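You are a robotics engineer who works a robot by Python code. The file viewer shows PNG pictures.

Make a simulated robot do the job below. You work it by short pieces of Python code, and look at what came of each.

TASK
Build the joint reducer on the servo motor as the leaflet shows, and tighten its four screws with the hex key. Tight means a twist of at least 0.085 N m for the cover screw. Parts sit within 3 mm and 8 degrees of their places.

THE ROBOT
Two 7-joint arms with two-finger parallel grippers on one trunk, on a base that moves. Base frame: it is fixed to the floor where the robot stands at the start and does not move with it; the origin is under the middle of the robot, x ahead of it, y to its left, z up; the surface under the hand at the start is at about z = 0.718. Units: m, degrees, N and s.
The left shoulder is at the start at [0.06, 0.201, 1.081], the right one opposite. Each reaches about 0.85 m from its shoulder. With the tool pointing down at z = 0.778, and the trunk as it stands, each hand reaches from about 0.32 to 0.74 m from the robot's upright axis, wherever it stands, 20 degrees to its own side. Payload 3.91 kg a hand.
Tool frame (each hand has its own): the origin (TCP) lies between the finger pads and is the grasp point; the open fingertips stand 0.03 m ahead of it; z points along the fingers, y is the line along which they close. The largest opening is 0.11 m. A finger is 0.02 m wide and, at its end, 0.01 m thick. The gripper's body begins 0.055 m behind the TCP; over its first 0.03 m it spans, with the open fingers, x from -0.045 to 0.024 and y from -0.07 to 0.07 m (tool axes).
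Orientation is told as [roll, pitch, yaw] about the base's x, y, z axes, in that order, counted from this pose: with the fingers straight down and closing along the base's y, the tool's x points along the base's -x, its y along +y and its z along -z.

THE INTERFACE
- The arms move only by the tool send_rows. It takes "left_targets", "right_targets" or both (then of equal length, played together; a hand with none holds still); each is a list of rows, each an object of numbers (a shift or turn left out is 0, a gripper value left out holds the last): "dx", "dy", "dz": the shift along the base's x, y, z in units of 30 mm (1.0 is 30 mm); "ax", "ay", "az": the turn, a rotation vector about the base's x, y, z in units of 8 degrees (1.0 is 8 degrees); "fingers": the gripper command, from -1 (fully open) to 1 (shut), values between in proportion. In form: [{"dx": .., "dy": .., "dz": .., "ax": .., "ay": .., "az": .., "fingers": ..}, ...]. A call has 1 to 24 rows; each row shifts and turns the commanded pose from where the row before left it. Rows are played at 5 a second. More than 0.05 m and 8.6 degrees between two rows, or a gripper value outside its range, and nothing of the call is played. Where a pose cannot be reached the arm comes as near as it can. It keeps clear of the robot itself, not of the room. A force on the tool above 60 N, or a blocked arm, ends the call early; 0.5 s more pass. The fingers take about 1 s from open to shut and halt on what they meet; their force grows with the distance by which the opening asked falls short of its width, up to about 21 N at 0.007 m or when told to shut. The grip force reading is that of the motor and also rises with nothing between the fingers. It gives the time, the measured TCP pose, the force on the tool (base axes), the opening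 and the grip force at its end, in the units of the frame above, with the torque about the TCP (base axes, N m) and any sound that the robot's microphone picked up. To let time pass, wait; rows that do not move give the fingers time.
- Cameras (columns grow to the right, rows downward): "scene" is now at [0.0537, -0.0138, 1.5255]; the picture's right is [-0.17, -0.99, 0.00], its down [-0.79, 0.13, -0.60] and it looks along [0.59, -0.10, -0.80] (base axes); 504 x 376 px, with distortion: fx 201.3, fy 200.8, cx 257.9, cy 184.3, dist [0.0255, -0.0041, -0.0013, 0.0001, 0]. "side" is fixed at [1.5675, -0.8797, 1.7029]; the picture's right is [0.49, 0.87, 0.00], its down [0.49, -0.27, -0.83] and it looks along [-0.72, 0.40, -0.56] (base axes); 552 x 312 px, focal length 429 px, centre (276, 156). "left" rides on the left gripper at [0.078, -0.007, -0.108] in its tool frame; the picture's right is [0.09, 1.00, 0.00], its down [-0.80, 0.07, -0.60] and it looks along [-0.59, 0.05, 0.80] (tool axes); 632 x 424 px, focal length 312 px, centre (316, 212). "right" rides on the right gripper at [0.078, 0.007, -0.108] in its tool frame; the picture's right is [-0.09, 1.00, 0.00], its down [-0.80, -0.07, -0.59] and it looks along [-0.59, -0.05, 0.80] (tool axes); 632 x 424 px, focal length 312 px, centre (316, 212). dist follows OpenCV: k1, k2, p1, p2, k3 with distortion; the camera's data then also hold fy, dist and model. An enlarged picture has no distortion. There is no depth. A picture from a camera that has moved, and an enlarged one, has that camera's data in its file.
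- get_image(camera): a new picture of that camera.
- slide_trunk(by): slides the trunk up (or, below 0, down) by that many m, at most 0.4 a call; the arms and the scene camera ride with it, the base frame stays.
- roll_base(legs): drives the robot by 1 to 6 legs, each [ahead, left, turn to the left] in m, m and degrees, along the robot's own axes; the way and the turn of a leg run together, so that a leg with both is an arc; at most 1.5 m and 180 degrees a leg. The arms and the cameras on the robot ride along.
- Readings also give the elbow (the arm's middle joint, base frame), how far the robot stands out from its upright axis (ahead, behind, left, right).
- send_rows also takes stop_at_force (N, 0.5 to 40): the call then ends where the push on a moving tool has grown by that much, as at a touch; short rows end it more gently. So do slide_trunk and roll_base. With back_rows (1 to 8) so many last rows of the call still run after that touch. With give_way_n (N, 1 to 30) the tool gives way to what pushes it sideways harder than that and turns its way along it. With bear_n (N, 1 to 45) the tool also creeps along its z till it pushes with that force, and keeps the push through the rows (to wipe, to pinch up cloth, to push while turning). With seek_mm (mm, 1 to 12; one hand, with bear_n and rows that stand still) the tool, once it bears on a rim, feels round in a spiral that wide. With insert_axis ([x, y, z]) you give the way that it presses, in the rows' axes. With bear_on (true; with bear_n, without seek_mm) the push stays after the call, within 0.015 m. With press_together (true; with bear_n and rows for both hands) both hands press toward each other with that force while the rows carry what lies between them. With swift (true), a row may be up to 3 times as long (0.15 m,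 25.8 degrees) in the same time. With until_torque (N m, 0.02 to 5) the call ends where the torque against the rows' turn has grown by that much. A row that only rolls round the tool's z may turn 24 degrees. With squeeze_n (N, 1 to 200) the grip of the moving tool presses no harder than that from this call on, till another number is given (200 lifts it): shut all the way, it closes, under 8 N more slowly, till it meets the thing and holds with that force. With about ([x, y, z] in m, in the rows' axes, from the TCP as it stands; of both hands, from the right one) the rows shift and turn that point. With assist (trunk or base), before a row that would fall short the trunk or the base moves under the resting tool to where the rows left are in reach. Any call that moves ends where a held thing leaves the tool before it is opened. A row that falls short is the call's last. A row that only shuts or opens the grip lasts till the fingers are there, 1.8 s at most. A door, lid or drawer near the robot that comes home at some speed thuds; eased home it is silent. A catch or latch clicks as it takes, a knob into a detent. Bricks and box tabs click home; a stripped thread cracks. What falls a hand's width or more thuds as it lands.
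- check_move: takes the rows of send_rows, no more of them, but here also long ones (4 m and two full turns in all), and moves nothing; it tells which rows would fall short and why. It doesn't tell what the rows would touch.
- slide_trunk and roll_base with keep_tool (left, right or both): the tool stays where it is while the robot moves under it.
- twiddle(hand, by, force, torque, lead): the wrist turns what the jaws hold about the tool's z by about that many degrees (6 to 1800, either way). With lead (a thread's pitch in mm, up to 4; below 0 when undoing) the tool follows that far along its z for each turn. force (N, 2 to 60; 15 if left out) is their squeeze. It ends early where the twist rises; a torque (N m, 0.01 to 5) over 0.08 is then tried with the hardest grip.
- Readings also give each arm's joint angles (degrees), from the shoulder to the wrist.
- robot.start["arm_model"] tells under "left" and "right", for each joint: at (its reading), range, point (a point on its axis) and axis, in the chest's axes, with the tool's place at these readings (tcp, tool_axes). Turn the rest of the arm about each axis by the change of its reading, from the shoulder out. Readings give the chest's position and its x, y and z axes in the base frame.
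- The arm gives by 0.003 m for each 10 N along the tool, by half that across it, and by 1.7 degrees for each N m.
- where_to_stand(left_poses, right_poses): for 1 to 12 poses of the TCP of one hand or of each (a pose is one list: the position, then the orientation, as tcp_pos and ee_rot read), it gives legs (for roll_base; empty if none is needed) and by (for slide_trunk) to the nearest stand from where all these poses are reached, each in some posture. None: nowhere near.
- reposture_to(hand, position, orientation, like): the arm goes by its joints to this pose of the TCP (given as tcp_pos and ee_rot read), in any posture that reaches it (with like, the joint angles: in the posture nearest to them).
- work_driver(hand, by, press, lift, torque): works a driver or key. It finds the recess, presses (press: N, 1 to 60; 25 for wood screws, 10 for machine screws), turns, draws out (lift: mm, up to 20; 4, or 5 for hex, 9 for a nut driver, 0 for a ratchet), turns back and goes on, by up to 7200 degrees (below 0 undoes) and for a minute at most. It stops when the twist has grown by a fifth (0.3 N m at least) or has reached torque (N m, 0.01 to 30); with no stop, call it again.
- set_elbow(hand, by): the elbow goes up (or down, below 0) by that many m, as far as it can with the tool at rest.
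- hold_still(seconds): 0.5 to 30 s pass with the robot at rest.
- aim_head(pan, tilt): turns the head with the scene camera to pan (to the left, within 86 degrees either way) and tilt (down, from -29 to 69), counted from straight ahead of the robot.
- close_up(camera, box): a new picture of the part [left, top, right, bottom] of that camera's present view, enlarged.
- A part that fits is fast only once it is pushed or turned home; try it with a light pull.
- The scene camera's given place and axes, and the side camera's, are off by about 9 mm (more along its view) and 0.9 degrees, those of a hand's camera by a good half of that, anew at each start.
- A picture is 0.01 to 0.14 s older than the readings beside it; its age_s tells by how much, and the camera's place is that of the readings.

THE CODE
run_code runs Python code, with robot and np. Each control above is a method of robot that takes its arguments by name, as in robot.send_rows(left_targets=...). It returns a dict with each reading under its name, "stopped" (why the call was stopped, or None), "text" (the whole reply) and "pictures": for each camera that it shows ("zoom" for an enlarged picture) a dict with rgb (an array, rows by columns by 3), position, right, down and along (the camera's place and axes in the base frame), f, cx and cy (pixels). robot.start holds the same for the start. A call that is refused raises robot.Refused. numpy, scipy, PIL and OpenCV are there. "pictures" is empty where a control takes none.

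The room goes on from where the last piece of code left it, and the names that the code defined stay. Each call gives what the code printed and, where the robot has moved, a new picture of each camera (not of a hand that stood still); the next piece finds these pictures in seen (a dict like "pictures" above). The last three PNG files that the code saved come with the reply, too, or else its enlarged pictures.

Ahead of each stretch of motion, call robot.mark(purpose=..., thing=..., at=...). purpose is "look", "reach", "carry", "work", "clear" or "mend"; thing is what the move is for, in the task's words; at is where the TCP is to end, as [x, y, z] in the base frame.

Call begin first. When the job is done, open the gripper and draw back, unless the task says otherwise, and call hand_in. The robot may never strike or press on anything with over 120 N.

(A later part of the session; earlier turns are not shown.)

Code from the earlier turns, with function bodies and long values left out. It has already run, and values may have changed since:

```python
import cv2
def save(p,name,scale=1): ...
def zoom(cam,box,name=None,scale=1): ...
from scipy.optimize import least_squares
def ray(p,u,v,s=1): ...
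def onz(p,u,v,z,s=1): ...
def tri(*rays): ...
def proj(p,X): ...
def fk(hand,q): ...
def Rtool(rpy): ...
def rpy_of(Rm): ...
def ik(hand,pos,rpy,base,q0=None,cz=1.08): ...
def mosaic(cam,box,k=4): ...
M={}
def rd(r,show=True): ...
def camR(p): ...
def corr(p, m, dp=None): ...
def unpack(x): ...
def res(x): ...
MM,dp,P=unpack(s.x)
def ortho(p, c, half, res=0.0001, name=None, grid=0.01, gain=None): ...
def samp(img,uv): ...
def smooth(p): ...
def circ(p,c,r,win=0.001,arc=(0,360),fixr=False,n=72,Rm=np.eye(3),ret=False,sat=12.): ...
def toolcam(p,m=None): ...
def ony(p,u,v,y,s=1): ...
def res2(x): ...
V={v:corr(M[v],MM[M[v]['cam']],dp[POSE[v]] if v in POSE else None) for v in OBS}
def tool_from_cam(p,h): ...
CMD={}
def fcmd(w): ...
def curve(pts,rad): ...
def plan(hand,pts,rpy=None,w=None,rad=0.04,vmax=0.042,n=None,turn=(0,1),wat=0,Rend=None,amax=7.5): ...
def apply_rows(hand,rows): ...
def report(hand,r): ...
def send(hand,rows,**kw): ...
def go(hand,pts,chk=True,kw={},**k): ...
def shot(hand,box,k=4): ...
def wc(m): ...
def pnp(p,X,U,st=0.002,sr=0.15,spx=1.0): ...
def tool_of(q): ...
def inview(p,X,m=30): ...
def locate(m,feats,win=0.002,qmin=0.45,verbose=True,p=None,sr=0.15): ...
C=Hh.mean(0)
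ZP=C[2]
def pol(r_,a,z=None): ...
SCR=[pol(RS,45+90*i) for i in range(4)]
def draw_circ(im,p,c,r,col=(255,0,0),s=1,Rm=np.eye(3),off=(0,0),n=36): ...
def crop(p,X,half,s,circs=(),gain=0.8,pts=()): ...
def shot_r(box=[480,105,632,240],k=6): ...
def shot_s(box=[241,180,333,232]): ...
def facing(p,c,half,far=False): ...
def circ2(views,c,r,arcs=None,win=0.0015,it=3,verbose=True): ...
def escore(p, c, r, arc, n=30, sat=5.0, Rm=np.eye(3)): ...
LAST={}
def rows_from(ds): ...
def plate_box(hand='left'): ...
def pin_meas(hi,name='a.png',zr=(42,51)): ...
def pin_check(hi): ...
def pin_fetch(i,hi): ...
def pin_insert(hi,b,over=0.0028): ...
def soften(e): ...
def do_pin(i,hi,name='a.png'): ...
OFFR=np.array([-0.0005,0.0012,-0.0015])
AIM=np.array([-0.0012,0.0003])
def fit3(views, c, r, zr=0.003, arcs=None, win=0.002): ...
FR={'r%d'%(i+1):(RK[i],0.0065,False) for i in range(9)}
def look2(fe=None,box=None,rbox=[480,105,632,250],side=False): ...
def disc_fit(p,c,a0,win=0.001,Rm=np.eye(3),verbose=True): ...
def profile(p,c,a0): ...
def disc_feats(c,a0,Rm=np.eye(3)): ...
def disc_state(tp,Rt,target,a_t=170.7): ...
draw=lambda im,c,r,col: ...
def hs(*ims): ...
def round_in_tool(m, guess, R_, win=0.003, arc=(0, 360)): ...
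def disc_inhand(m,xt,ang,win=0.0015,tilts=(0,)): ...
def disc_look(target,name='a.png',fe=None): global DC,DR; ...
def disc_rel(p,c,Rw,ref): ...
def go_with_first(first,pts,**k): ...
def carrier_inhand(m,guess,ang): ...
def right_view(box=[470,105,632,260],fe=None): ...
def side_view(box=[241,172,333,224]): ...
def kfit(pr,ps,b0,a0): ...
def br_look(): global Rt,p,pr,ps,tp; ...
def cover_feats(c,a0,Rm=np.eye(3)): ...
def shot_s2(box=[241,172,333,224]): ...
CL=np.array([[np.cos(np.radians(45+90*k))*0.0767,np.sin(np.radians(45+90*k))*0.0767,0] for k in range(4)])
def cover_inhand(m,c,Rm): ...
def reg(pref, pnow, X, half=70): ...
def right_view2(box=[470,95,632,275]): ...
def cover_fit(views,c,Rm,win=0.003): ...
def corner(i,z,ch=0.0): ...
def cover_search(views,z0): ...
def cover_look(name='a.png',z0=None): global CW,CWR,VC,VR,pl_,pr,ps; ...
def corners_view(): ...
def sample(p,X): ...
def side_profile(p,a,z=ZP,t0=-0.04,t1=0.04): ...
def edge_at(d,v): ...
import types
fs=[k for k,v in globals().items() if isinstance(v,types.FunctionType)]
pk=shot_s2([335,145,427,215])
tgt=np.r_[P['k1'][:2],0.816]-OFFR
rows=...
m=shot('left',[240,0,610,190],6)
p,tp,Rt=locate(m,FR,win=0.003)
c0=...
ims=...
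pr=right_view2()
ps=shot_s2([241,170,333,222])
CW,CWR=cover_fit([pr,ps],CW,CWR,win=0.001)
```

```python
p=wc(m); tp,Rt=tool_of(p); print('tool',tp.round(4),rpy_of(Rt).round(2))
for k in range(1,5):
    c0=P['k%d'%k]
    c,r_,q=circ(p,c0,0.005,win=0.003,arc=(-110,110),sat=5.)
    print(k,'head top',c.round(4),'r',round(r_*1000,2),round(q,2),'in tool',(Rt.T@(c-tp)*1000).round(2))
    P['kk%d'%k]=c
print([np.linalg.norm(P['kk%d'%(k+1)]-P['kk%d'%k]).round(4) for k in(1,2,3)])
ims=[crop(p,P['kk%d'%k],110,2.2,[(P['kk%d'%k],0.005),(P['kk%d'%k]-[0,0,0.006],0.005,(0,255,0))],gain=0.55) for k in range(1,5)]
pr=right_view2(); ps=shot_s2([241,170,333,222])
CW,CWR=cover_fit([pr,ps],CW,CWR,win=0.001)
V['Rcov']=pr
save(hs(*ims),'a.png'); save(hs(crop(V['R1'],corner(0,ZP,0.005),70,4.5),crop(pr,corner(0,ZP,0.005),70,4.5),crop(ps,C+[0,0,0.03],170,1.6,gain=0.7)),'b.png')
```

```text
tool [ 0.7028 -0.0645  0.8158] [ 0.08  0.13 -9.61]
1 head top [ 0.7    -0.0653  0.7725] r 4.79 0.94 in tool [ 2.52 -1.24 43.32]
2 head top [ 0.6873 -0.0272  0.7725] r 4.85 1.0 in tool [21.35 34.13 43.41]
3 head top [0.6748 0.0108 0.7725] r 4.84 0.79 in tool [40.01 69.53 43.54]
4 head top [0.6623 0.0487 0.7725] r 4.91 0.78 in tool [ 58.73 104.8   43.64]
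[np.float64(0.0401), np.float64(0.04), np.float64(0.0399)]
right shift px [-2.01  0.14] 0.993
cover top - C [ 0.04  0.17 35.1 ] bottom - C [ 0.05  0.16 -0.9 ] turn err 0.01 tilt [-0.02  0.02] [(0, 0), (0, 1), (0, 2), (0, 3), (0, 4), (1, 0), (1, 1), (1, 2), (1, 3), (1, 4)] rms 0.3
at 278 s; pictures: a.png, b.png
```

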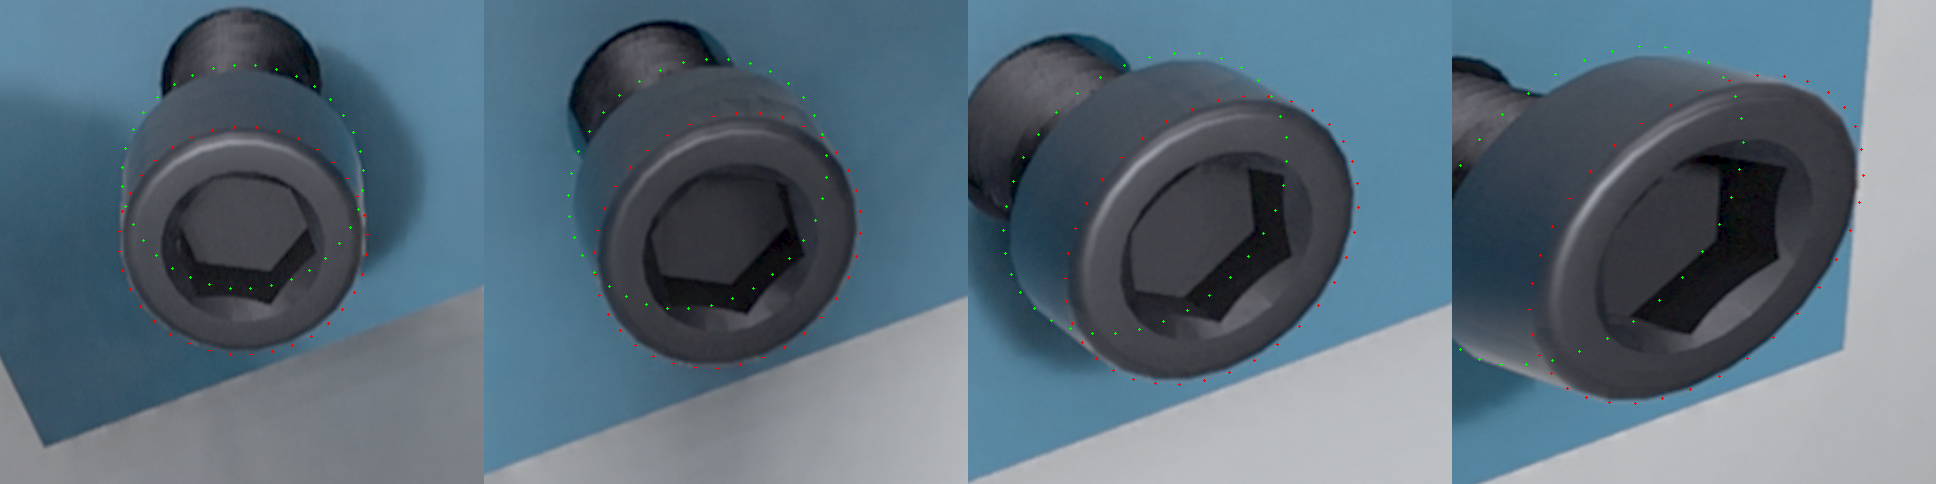

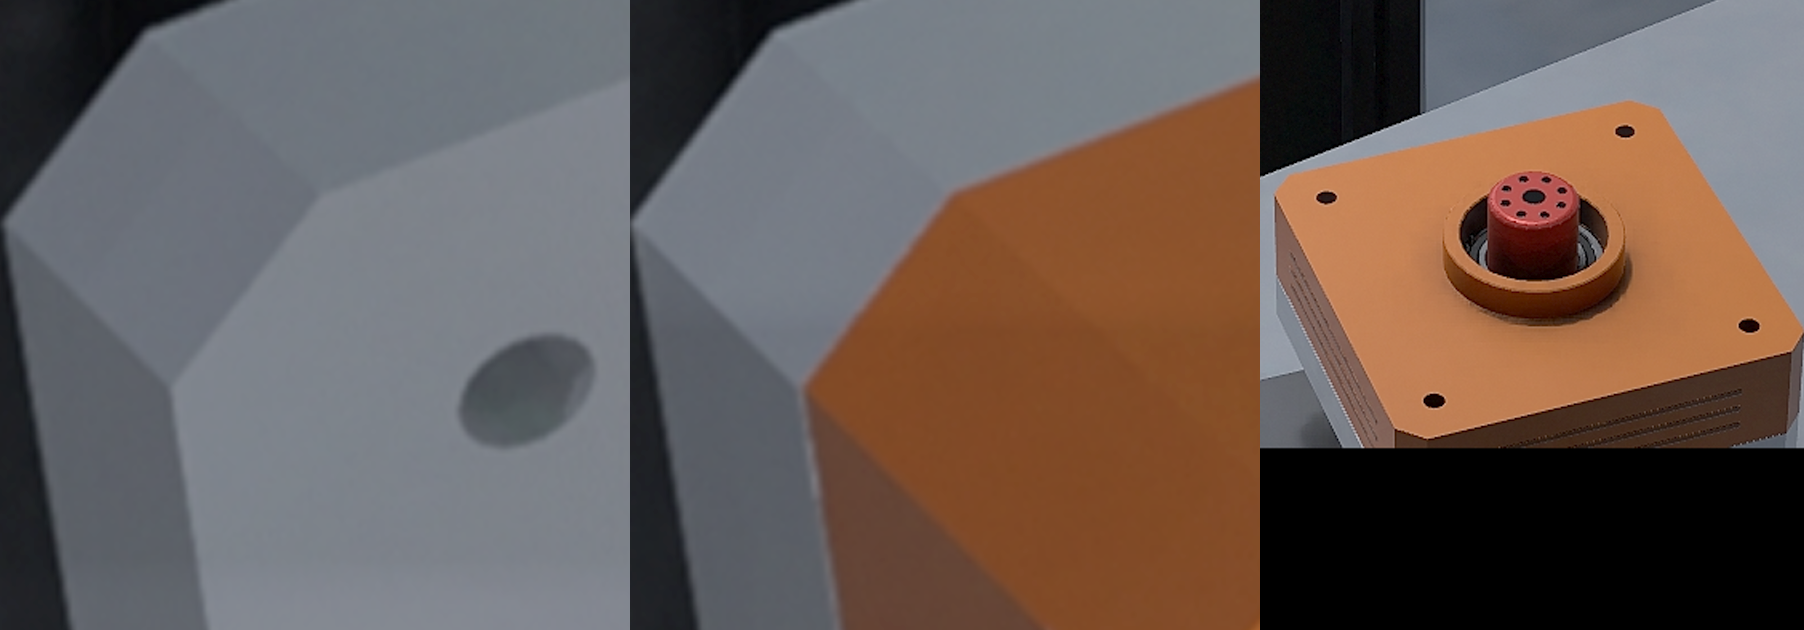

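```python
ZC=ZP+0.0351
HC=[np.r_[(CW+CWR@l)[:2],ZC] for l in CL]
HC=[min(HC,key=lambda h:np.linalg.norm(h[:2]-SCR[i][:2])) for i in range(4)]
print([ (h.round(4),((h-SCR[i])[:2]*1000).round(2)) for i,h in enumerate(HC)])
e=P['kk1']-tp; e=np.r_[e[:2]*0.8,e[2]+0.0235]
r=send('left',rows_from([[e[0]*0.5,e[1]*0.5,e[2]*0.15],[e[0]*0.5,e[1]*0.5,e[2]*0.35],[0,0,e[2]*0.35],[0,0,e[2]*0.15]])+[dict(),dict(fingers=1.0)])
assert 0.006<r['left_opening']<0.011 and not r['stopped']
def screw_carry(i,hi,zt=0.9085,zc=0.935):
    c0=CMD['left'][0].copy(); tgt=np.r_[HC[hi][:2]+AIM,zt+0.006]
    robot.mark(purpose='carry',thing='screw %d'%i,at=[*HC[hi][:2],0.867])
    rows=plan('left',[[c0[0],c0[1],zc+0.005],[tgt[0],tgt[1],zc+0.005],tgt],rad=[0.085,0.022,0],vmax=0.045)
    r=send('left',rows+rows_from([[0,0,-0.003],[0,0,-0.002],[0,0,-0.001]]))
    assert not r['stopped']; return r
r=screw_carry(1,1)
m=shot('left',[200,0,440,190],6); M['s1']=m
pr=right_view2(); ps=shot_s2([241,170,333,222])
save(hs(cv2.resize(m['rgb'],None,fx=0.6,fy=0.6),crop(ps,HC[1]+[0,0,0.02],110,3,gain=0.7)),'a.png'); save(pr['rgb'],'b.png')
```

```text
[(array([ 0.5979, -0.3921,  0.831 ]), array([0.01, 0.13])), (array([ 0.7049, -0.4096,  0.831 ]), array([0.08, 0.14])), (array([ 0.7224, -0.3026,  0.831 ]), array([0.07, 0.21])), (array([ 0.6154, -0.2851,  0.831 ]), array([0. , 0.2]))]
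t=279.5 left cmd [ 0.6989 -0.0671  0.7977] tcp-cmd [-2.6  2.5 -0.2]  rot [0.1, 0.4, -9.5] F [-1.1, -0.9, -0.3] T [0.0, 0.0, -0.02] open 0.0089 21.2 | stopped: None
    ["left joints allow a turn about the tool's z of: [210.0, -220.0]"]
t=283.8 left cmd [ 0.7037 -0.4093  0.9085] tcp-cmd [-1.1 -0.8 -0.6]  rot [0.3, 0.3, -9.6] F [0.5, -0.4, 0.2] T [-0.01, -0.01, 0.02] open 0.0089 21.6 | stopped: None
    ["left joints allow a turn about the tool's z of: [220.0, -150.0]"]
right shift px [ 0.14 -0.31] 0.993
at 284 s; pictures: scene, left, side, a.png, b.png
```

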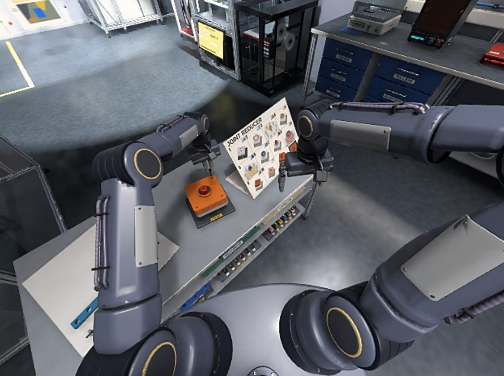

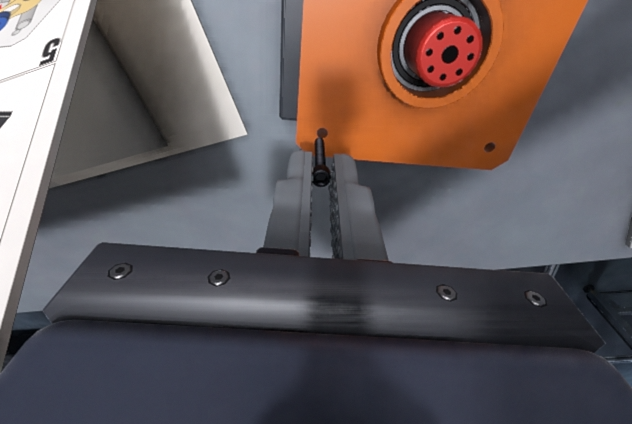

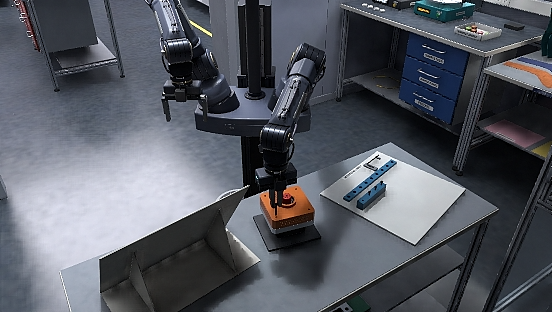

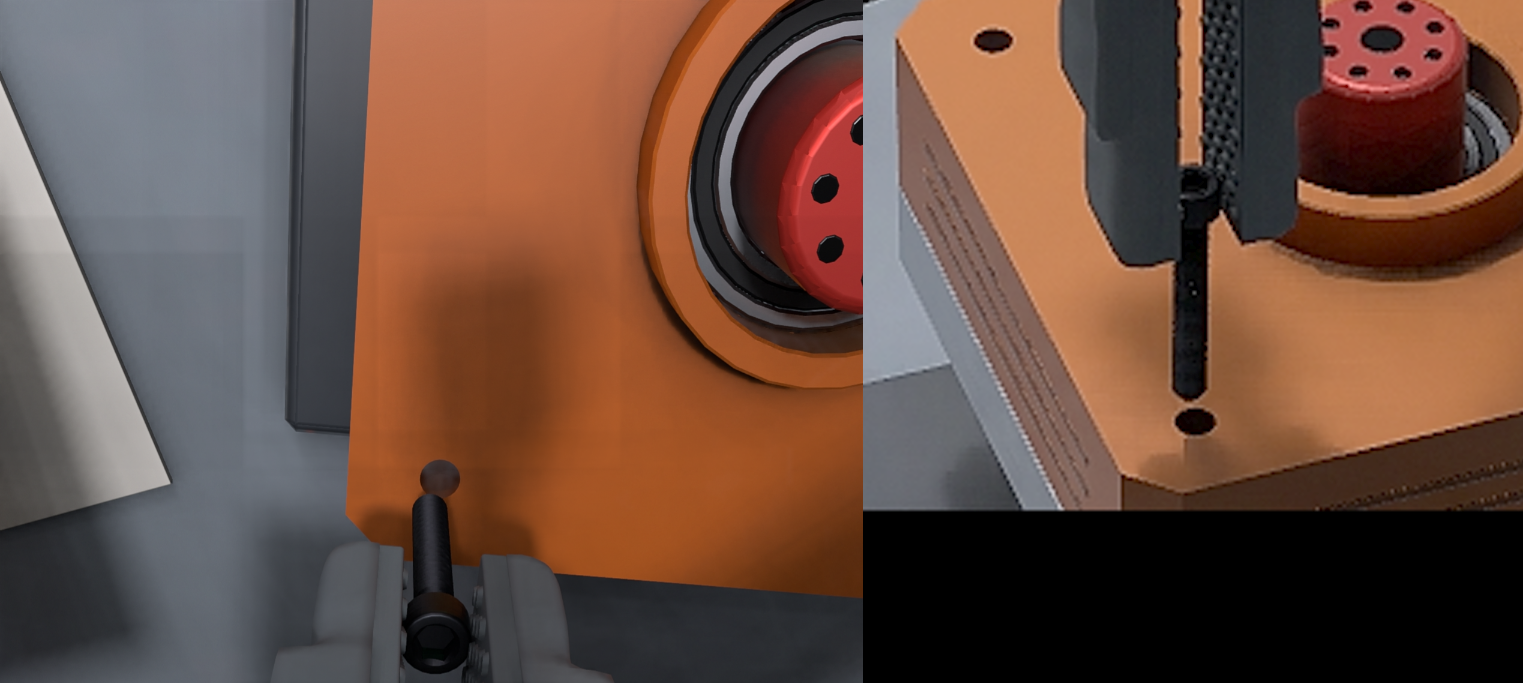

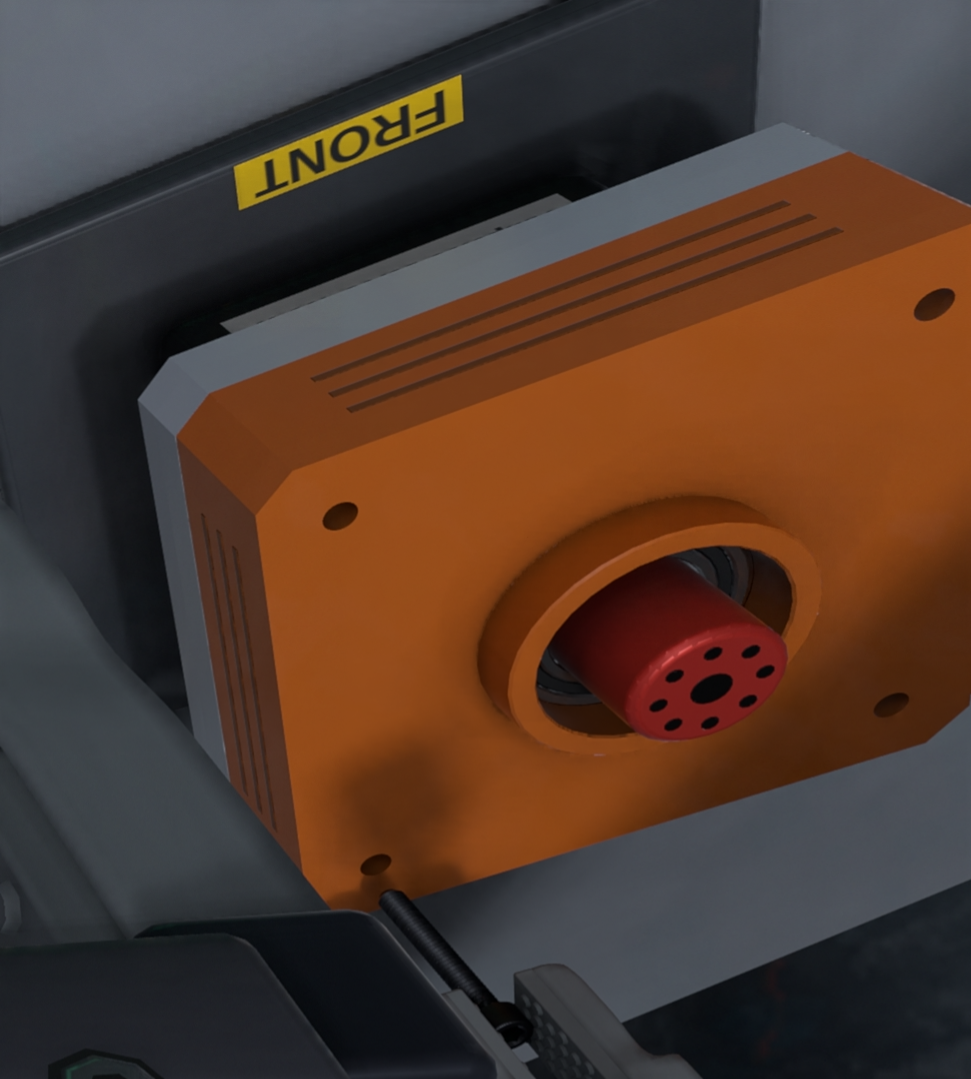

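```python
def reg_hole(p,h,win=0.003,arc=(0,360)):
    c,r_,q=circ(p,h,0.0034,win=win,arc=arc); d=proj(p,c)-proj(p,h); p=dict(p); p['cx']+=d[0]; p['cy']+=d[1]; return p,q,d
def lum(p):
    if '_lum' not in p: p['_lum']=cv2.GaussianBlur(p['rgb'].astype(np.float32),(0,0),0.8)
    return p['_lum']
def rod_pts(p,tip,ax,r,s0,s1,rt,ch,n=14):
    v=tip-p['position']; v/=np.linalg.norm(v); a=np.cross(ax,v); a/=np.linalg.norm(a); b=np.cross(a,ax); b*=np.sign(b@v)*-1  # b: toward the camera
    s=np.linspace(s0,s1,n)[:,None]; X=[tip+ax*s+a*r,tip+ax*s-a*r]; N=[np.tile(a,(n,1)),np.tile(-a,(n,1))]
    # tip outline: the support points of the two end circles in the picture plane
    up=ax-v*(ax@v); up/=np.linalg.norm(up); th=np.radians(np.linspace(-65,65,11)); T=[];NT=[]
    for t in th:
        d=-up*np.cos(t)+a*np.sin(t); dh=d-ax*(d@ax); dh/=np.linalg.norm(dh)
        c1=tip+dh*rt; c2=tip+ax*ch+dh*r; T.append(c1 if c1@d>c2@d else c2); NT.append(d)
    return np.vstack(X+[T]),np.vstack(N+[NT])
def rod_fit(views,tip,ax=np.array([0,0,1.]),r=0.0029,s1=[0.016,0.02,0.02],rt=0.002,ch=0.001,wins=(0.003,0.0012,0.0005),s0=0.002,sig=(1,1,1),prior=0.05):
    x=np.r_[tip,ax[:2]/ax[2]]; A=lambda x:np.r_[x[3:5],1]/np.linalg.norm(np.r_[x[3:5],1]); x0=x.copy()
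    for w in wins:
        obs=[]
        for p,s in zip(views,s1):
            X,N=rod_pts(p,x[:3],A(x),r,s0,s,rt,ch); px=np.linalg.norm(x[:3]-p['position'])/p['f']; o=np.arange(-w,w+1e-9,px*0.3)
            Q=X[:,None]+N[:,None]*o[None,:,None]; I=lum(p)
            gi=samp(I,proj(p,Q-N[:,None]*px*1.2)).max(-1); go_=samp(I,proj(p,Q+N[:,None]*px*1.2)).max(-1); g=np.log((go_+12)/(gi+12))
            # edge: steepest dark-to-light step
            g2=(go_-gi)*(g>0.6*g.max(1,keepdims=True)); k=g2.argmax(1); ok=g.max(1)>0.15
            obs.append((proj(p,Q[np.arange(len(X)),k]),ok,proj(p,X+N*px)-proj(p,X)))
        def f(x):
            o=[]
            for p,s,(U,ok,n_),sg in zip(views,s1,obs,sig):
                X,N=rod_pts(p,x[:3],A(x),r,s0,s,rt,ch); o.append((((proj(p,X)-U)*n_).sum(1)/np.linalg.norm(n_,axis=1))[ok]/sg)
            return np.r_[np.concatenate(o),(x[3:]-x0[3:])/prior]
        s_=least_squares(f,x,loss='cauchy',f_scale=1.0 if w<0.002 else 4.0,x_scale=[1e-3]*3+[0.02]*2); x=s_.x
    return x[:3],A(x),float(np.median(np.abs(s_.fun)))
def screw_meas(hi,name='a.png',z=0.0075,tip0=None):
    h=HC[hi]
    m=shot('left',[250,90,390,190],6); pl,q1,d1=reg_hole(wc(m),h)
    pr,q2,d2=reg_hole(right_view2([470,95,632,290]),h,0.001); ps,q3,d3=reg_hole(shot_s2([241,170,333,222]),h,0.001)
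    tp,Rt=tool_of(pl); t0=h+[0,0,z] if tip0 is None else tip0
    tip,ax,e=rod_fit([pl,pr,ps],t0,sig=(1.5,1,1))
    print('hole q',np.round([q1,q2,q3],2),d1.round(1),d2.round(1),d3.round(1),'tip-hole',((tip-h)*1000).round(2),'lean deg',np.degrees(ax[:2]).round(2),'res',round(e,2))
    save(hs(*[crop(p,tip+[0,0,0.005],hf,sc,[(h,0.0034,(0,255,0))],gain=0.65,pts=rod_pts(p,tip,ax,0.0029,0.002,0.02,0.002,0.001)[0]) for p,hf,sc in[(pl,130,2.4),(pr,78,4),(ps,52,6)]]),name)
    LAST.update(pl=pl,pr=pr,ps=ps,tip=tip,ax=ax); return tip,ax
tip,ax=screw_meas(1)
```

```text
right shift px [ 0.13 -0.32] 0.994
hole q [0.54 1.   1.  ] [-5.1 23.9] [0.8 0.3] [0.2 0. ] tip-hole [-2.53  0.08  4.85] lean deg [0.25 0.95] res 0.25
at 284 s; pictures: a.png
```

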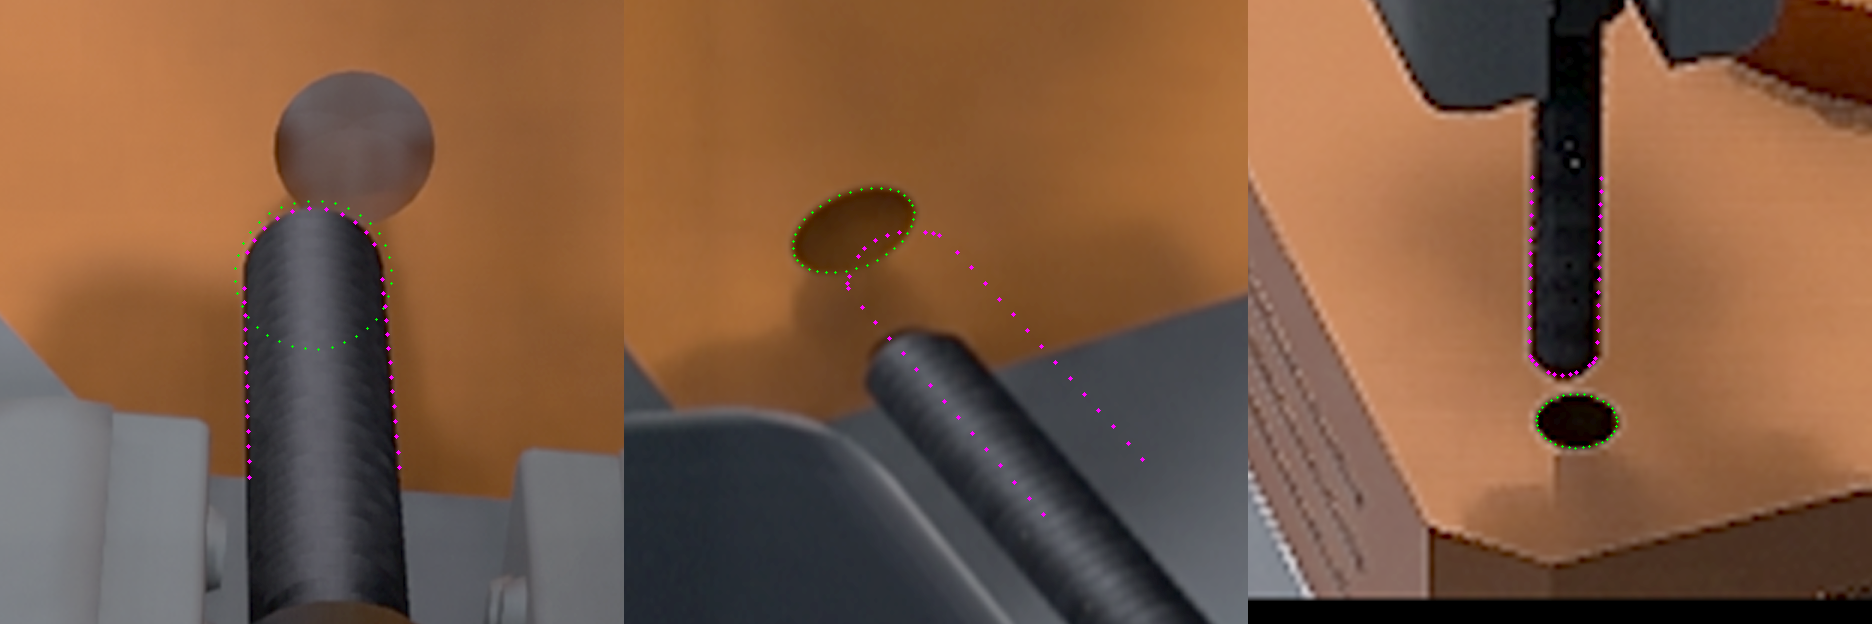

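```python
def reg_hole(p,h,win=0.003,arc=(0,360)):
    c,r_,q=circ(p,h,0.00338,win=win,arc=arc,fixr=True); d=proj(p,c)-proj(p,h); p=dict(p); p['cx']+=d[0]; p['cy']+=d[1]; return p,q,d
FC={'c%d'%k:(HC[k],0.00338,True) for k in range(4)}; FC['bi']=(np.r_[CW[:2],ZC+0.0119],0.0246,False); FC['sh']=(np.r_[C[:2]+[0.0002,-0.0002],ZP+0.0623],0.004,True)
def screw_meas(hi,name='a.png',z=0.0075,tip0=None,arcl=(55,305)):
    h=HC[hi]
    m=shot('left',[250,90,390,190],6); pl,q1,d1=reg_hole(wc(m),h,0.0028,arcl)
    pr,q2,d2=reg_hole(right_view2([470,95,632,290]),h,0.0006); ps,q3,d3=reg_hole(shot_s2([241,170,333,222]),h,0.0006)
    t0=h+[0,0,z] if tip0 is None else tip0
    tip,ax,e=rod_fit([pl,pr,ps],t0,sig=(1.5,1,1))
    print('hole q',np.round([q1,q2,q3],2),d1.round(1),d2.round(1),d3.round(1),'tip-hole',((tip-h)*1000).round(2),'lean deg',np.degrees(ax[:2]).round(2),'res',round(e,2))
    save(hs(*[crop(p,tip+[0,0,0.005],hf,sc,[(h,0.0034,(0,255,0))],gain=0.65,pts=rod_pts(p,tip,ax,0.0029,0.002,0.02,0.002,0.001)[0]) for p,hf,sc in[(pl,130,2.4),(pr,78,4),(ps,52,6)]]),name)
    LAST.update(pl=pl,pr=pr,ps=ps,tip=tip,ax=ax); return tip,ax
tip,ax=screw_meas(1)
```

```text
right shift px [ 0.14 -0.31] 0.992
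hole q [0.81 1.   1.  ] [ 11.8 -29.7] [0.8 0.2] [0.2 0. ] tip-hole [ 1.5  -1.9   8.36] lean deg [-0.16  0.89] res 0.19
at 284 s; pictures: a.png
```

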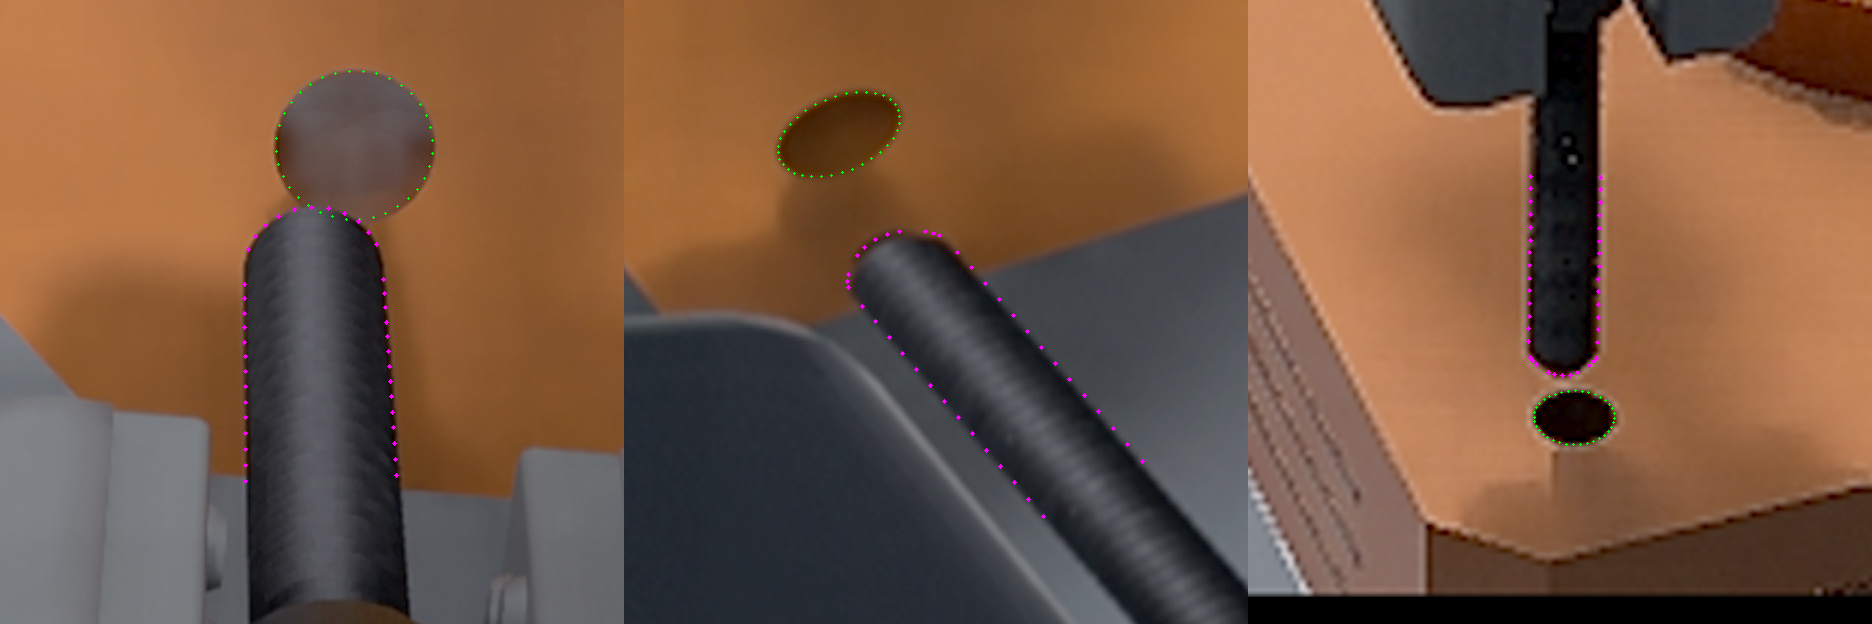

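```python
def screw_align(hi,tip,zl=0.003):
    e=HC[hi]-tip; e2=soften(e[:2]); dz=min(e[2]+zl,0)
    send('left',rows_from([np.r_[e2*0.55,dz*0.3],np.r_[e2*0.45,dz*0.4],[0,0,dz*0.3]])+[dict()])
    return screw_meas(hi,tip0=np.r_[HC[hi][:2],tip[2]+dz],arcl=(100,250))
tip,ax=screw_align(1,tip)
```

```text
t=284.7 left cmd [ 0.7027 -0.408   0.9031] tcp-cmd [-1.   0.5 -0.3]  rot [0.3, 0.3, -9.6] F [-0.1, -0.7, 0.5] T [0.01, -0.01, -0.02] open 0.0089 21.2 | stopped: None
    ["left joints allow a turn about the tool's z of: [220.0, -150.0]"]
right shift px [ 0.21 -0.21] 0.995
hole q [0.96 0.79 0.81] [ 17.9 -24. ] [0.7 0.3] [ 0.3 -0. ] tip-hole [-0.32  0.3  -1.41] lean deg [1.51 1.17] res 0.3
at 285 s; pictures: scene, left, side, a.png
```

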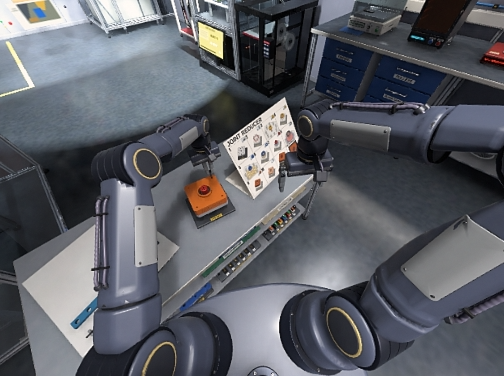

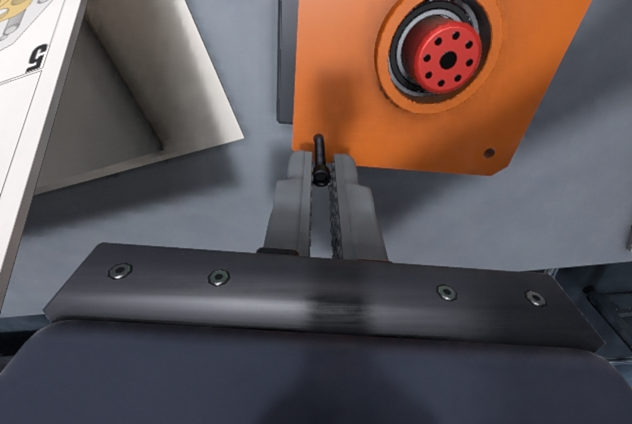

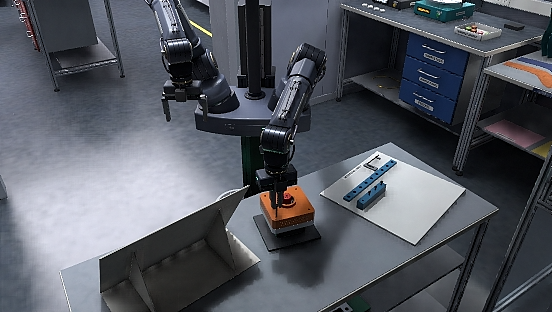

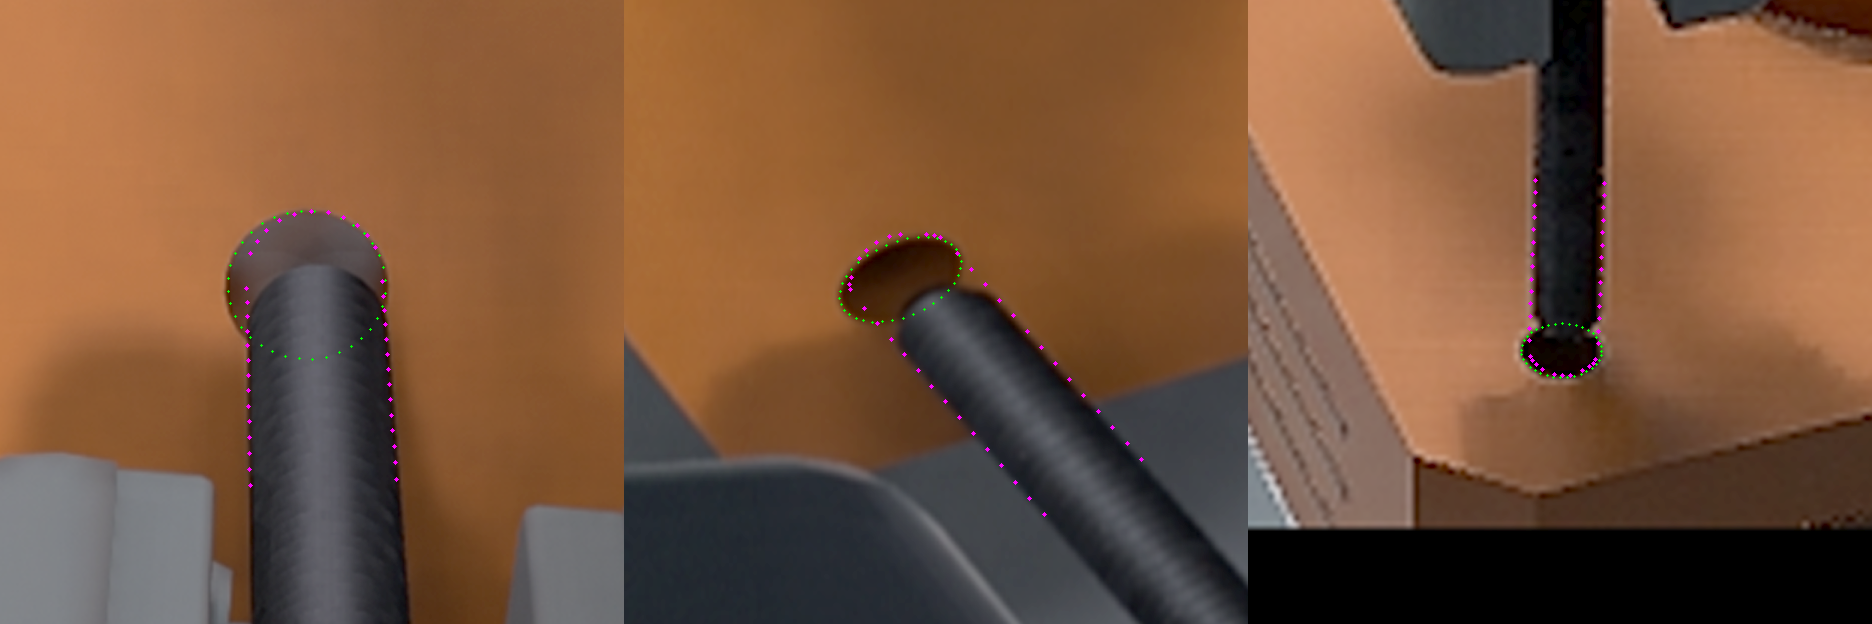

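```python
def screw_insert(e,lean,h=0.003,depth=0.033):
    e=np.array(e); l=-np.array(lean)*0.04; rem=depth+h-0.0065
    ds=[np.r_[e*0.6,-0.0015],[0,0,-0.002],[0,0,-0.003]]+[np.r_[l*a,-rem*k] for a,k in zip((0.4,0.4,0.2,0,0,0,0),(0.14,0.17,0.17,0.17,0.16,0.12,0.07))]
    return send('left',rows_from(ds)+[dict(),dict()],stop_at_force=8)
r=screw_insert([0.0002,-0.0004],np.radians([0,0.9]))
def scr_pics(hi,name='a.png',zs=0.008):
    h=HC[hi]; m=shot('left',[250,110,390,215],6); pl=wc(m); pr=right_view2([470,95,632,290]); ps=shot_s2([241,170,333,222])
    save(hs(*[crop(p,h+[0,0,zs],hf,sc,gain=0.65) for p,hf,sc in[(pl,156,2),(pr,104,3),(ps,78,4)]]),name); LAST.update(pl=pl,pr=pr,ps=ps)
scr_pics(1)
```

```text
t=287.3 left cmd [ 0.7028 -0.4089  0.8671] tcp-cmd [-0.8 -1.3 -0.1]  rot [0.3, 0.3, -9.6] F [0.7, -0.4, -0.2] T [0.02, 0.03, -0.01] open 0.0089 21.2 | stopped: None
    ["left joints allow a turn about the tool's z of: [220.0, -150.0]"]
right shift px [ 0.33 -0.08] 0.993
at 287 s; pictures: scene, left, side, a.png
```

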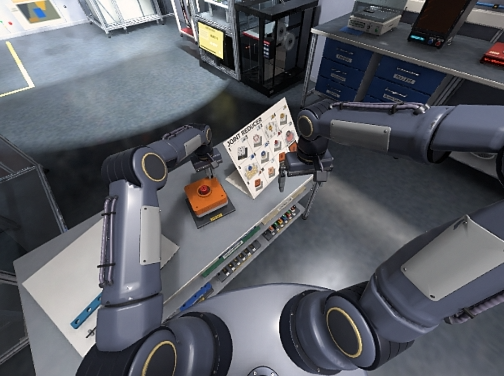

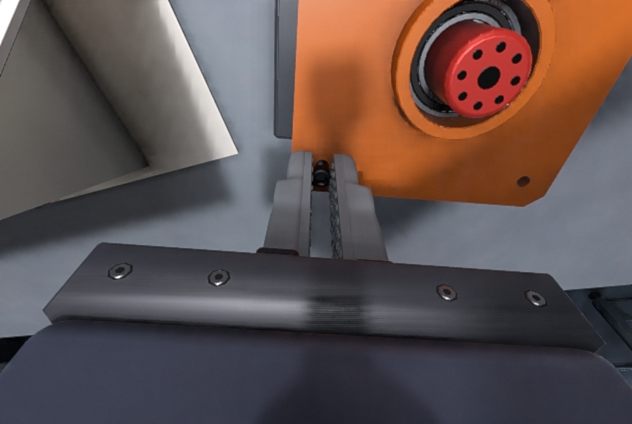

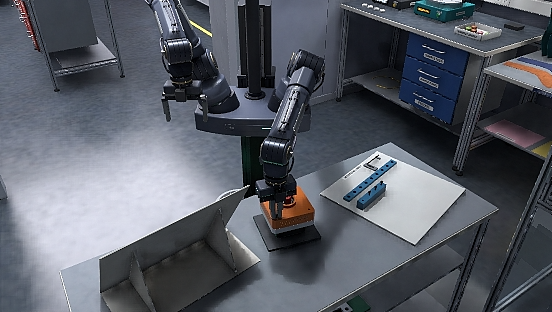

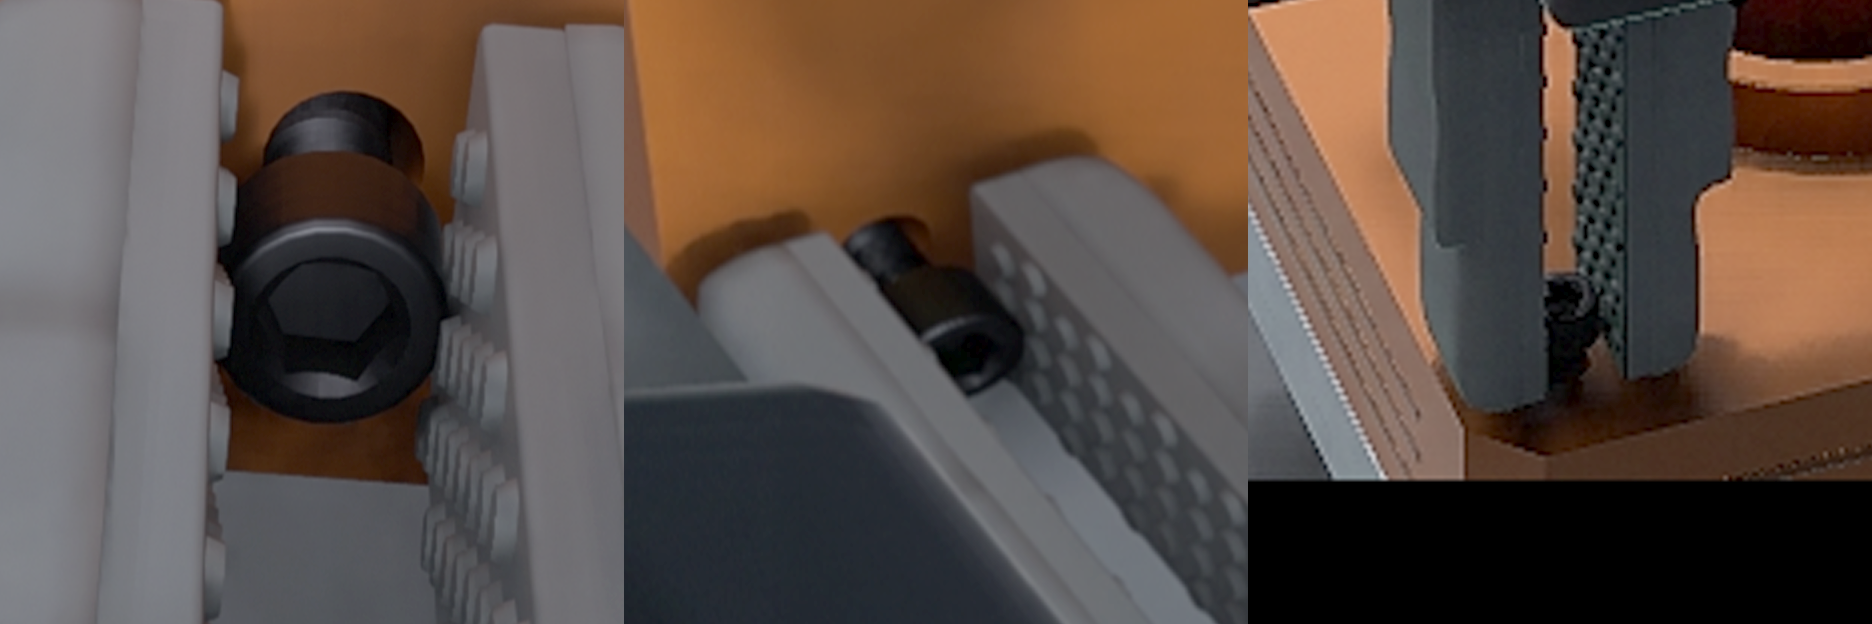

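```python
OFFK=np.array([0.0013,0.0017,-0.0012])
def screw_fetch(i):
    c0=CMD['left'][0].copy()
    robot.mark(purpose='clear',thing='screw %d'%(i-1),at=[c0[0],c0[1],0.91])
    send('left',[dict(fingers=fcmd(0.024))])
    tgt=np.r_[P['kk%d'%i][:2],0.796]-OFFK
    robot.mark(purpose='reach',thing='screw %d'%i,at=[*P['kk%d'%i][:2],0.796])
    rows=plan('left',[[c0[0],c0[1],0.918],[tgt[0],tgt[1],0.905],tgt],rad=[0.03,0.07,0],vmax=0.048)
    r=send('left',rows+[dict(),dict(fingers=1.0)])
    assert 0.007<r['left_opening']<0.011 and not r['stopped']
screw_fetch(2); screw_carry(2,0)
tip,ax=screw_meas(0)
pr=right_view2([470,95,632,290]); ps=shot_s2([241,170,333,222])
save(hs(crop(pr,HC[1]+[0,0,0.006],80,4,gain=0.65),crop(ps,HC[1]+[0,0,0.006],53,6,gain=0.65)),'b.png')
```

```text
t=288.1 left cmd [ 0.7028 -0.4089  0.8671] tcp-cmd [-0.  -0.7 -2. ]  rot [0.2, 0.4, -9.4] F [0.0, 0.9, -0.4] T [-0.01, -0.02, 0.02] open 0.0241 0.0 | stopped: None
    ["left joints allow a turn about the tool's z of: [220.0, -150.0]"]
t=292.5 left cmd [ 0.686  -0.0289  0.7972] tcp-cmd [-1.1  2.2 -0.2]  rot [0.2, 0.5, -9.4] F [0.2, 0.4, 1.3] T [-0.03, 0.01, -0.01] open 0.009 20.9 | stopped: None
    ["left joints allow a turn about the tool's z of: [210.0, -230.0]"]
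t=297.0 left cmd [ 0.5967 -0.3918  0.9085] tcp-cmd [-1.2 -0.1 -0.4]  rot [0.1, 0.2, -9.4] F [-0.1, 0.5, 0.5] T [0.01, -0.02, 0.0] open 0.009 20.9 | stopped: None
    ["left joints allow a turn about the tool's z of: [240.0, -170.0]"]
right shift px [ 0.43 -0.21] 0.989
hole q [0.75 0.99 1.  ] [ 18.6 -28.2] [ 1.2 -0.1] [ 0.1 -0.4] tip-hole [ 0.02 -1.16  8.23] lean deg [5.38 1.81] res 0.46
right shift px [ 0.43 -0.21] 0.991
at 297 s; pictures: scene, left, side, a.png, b.png
```

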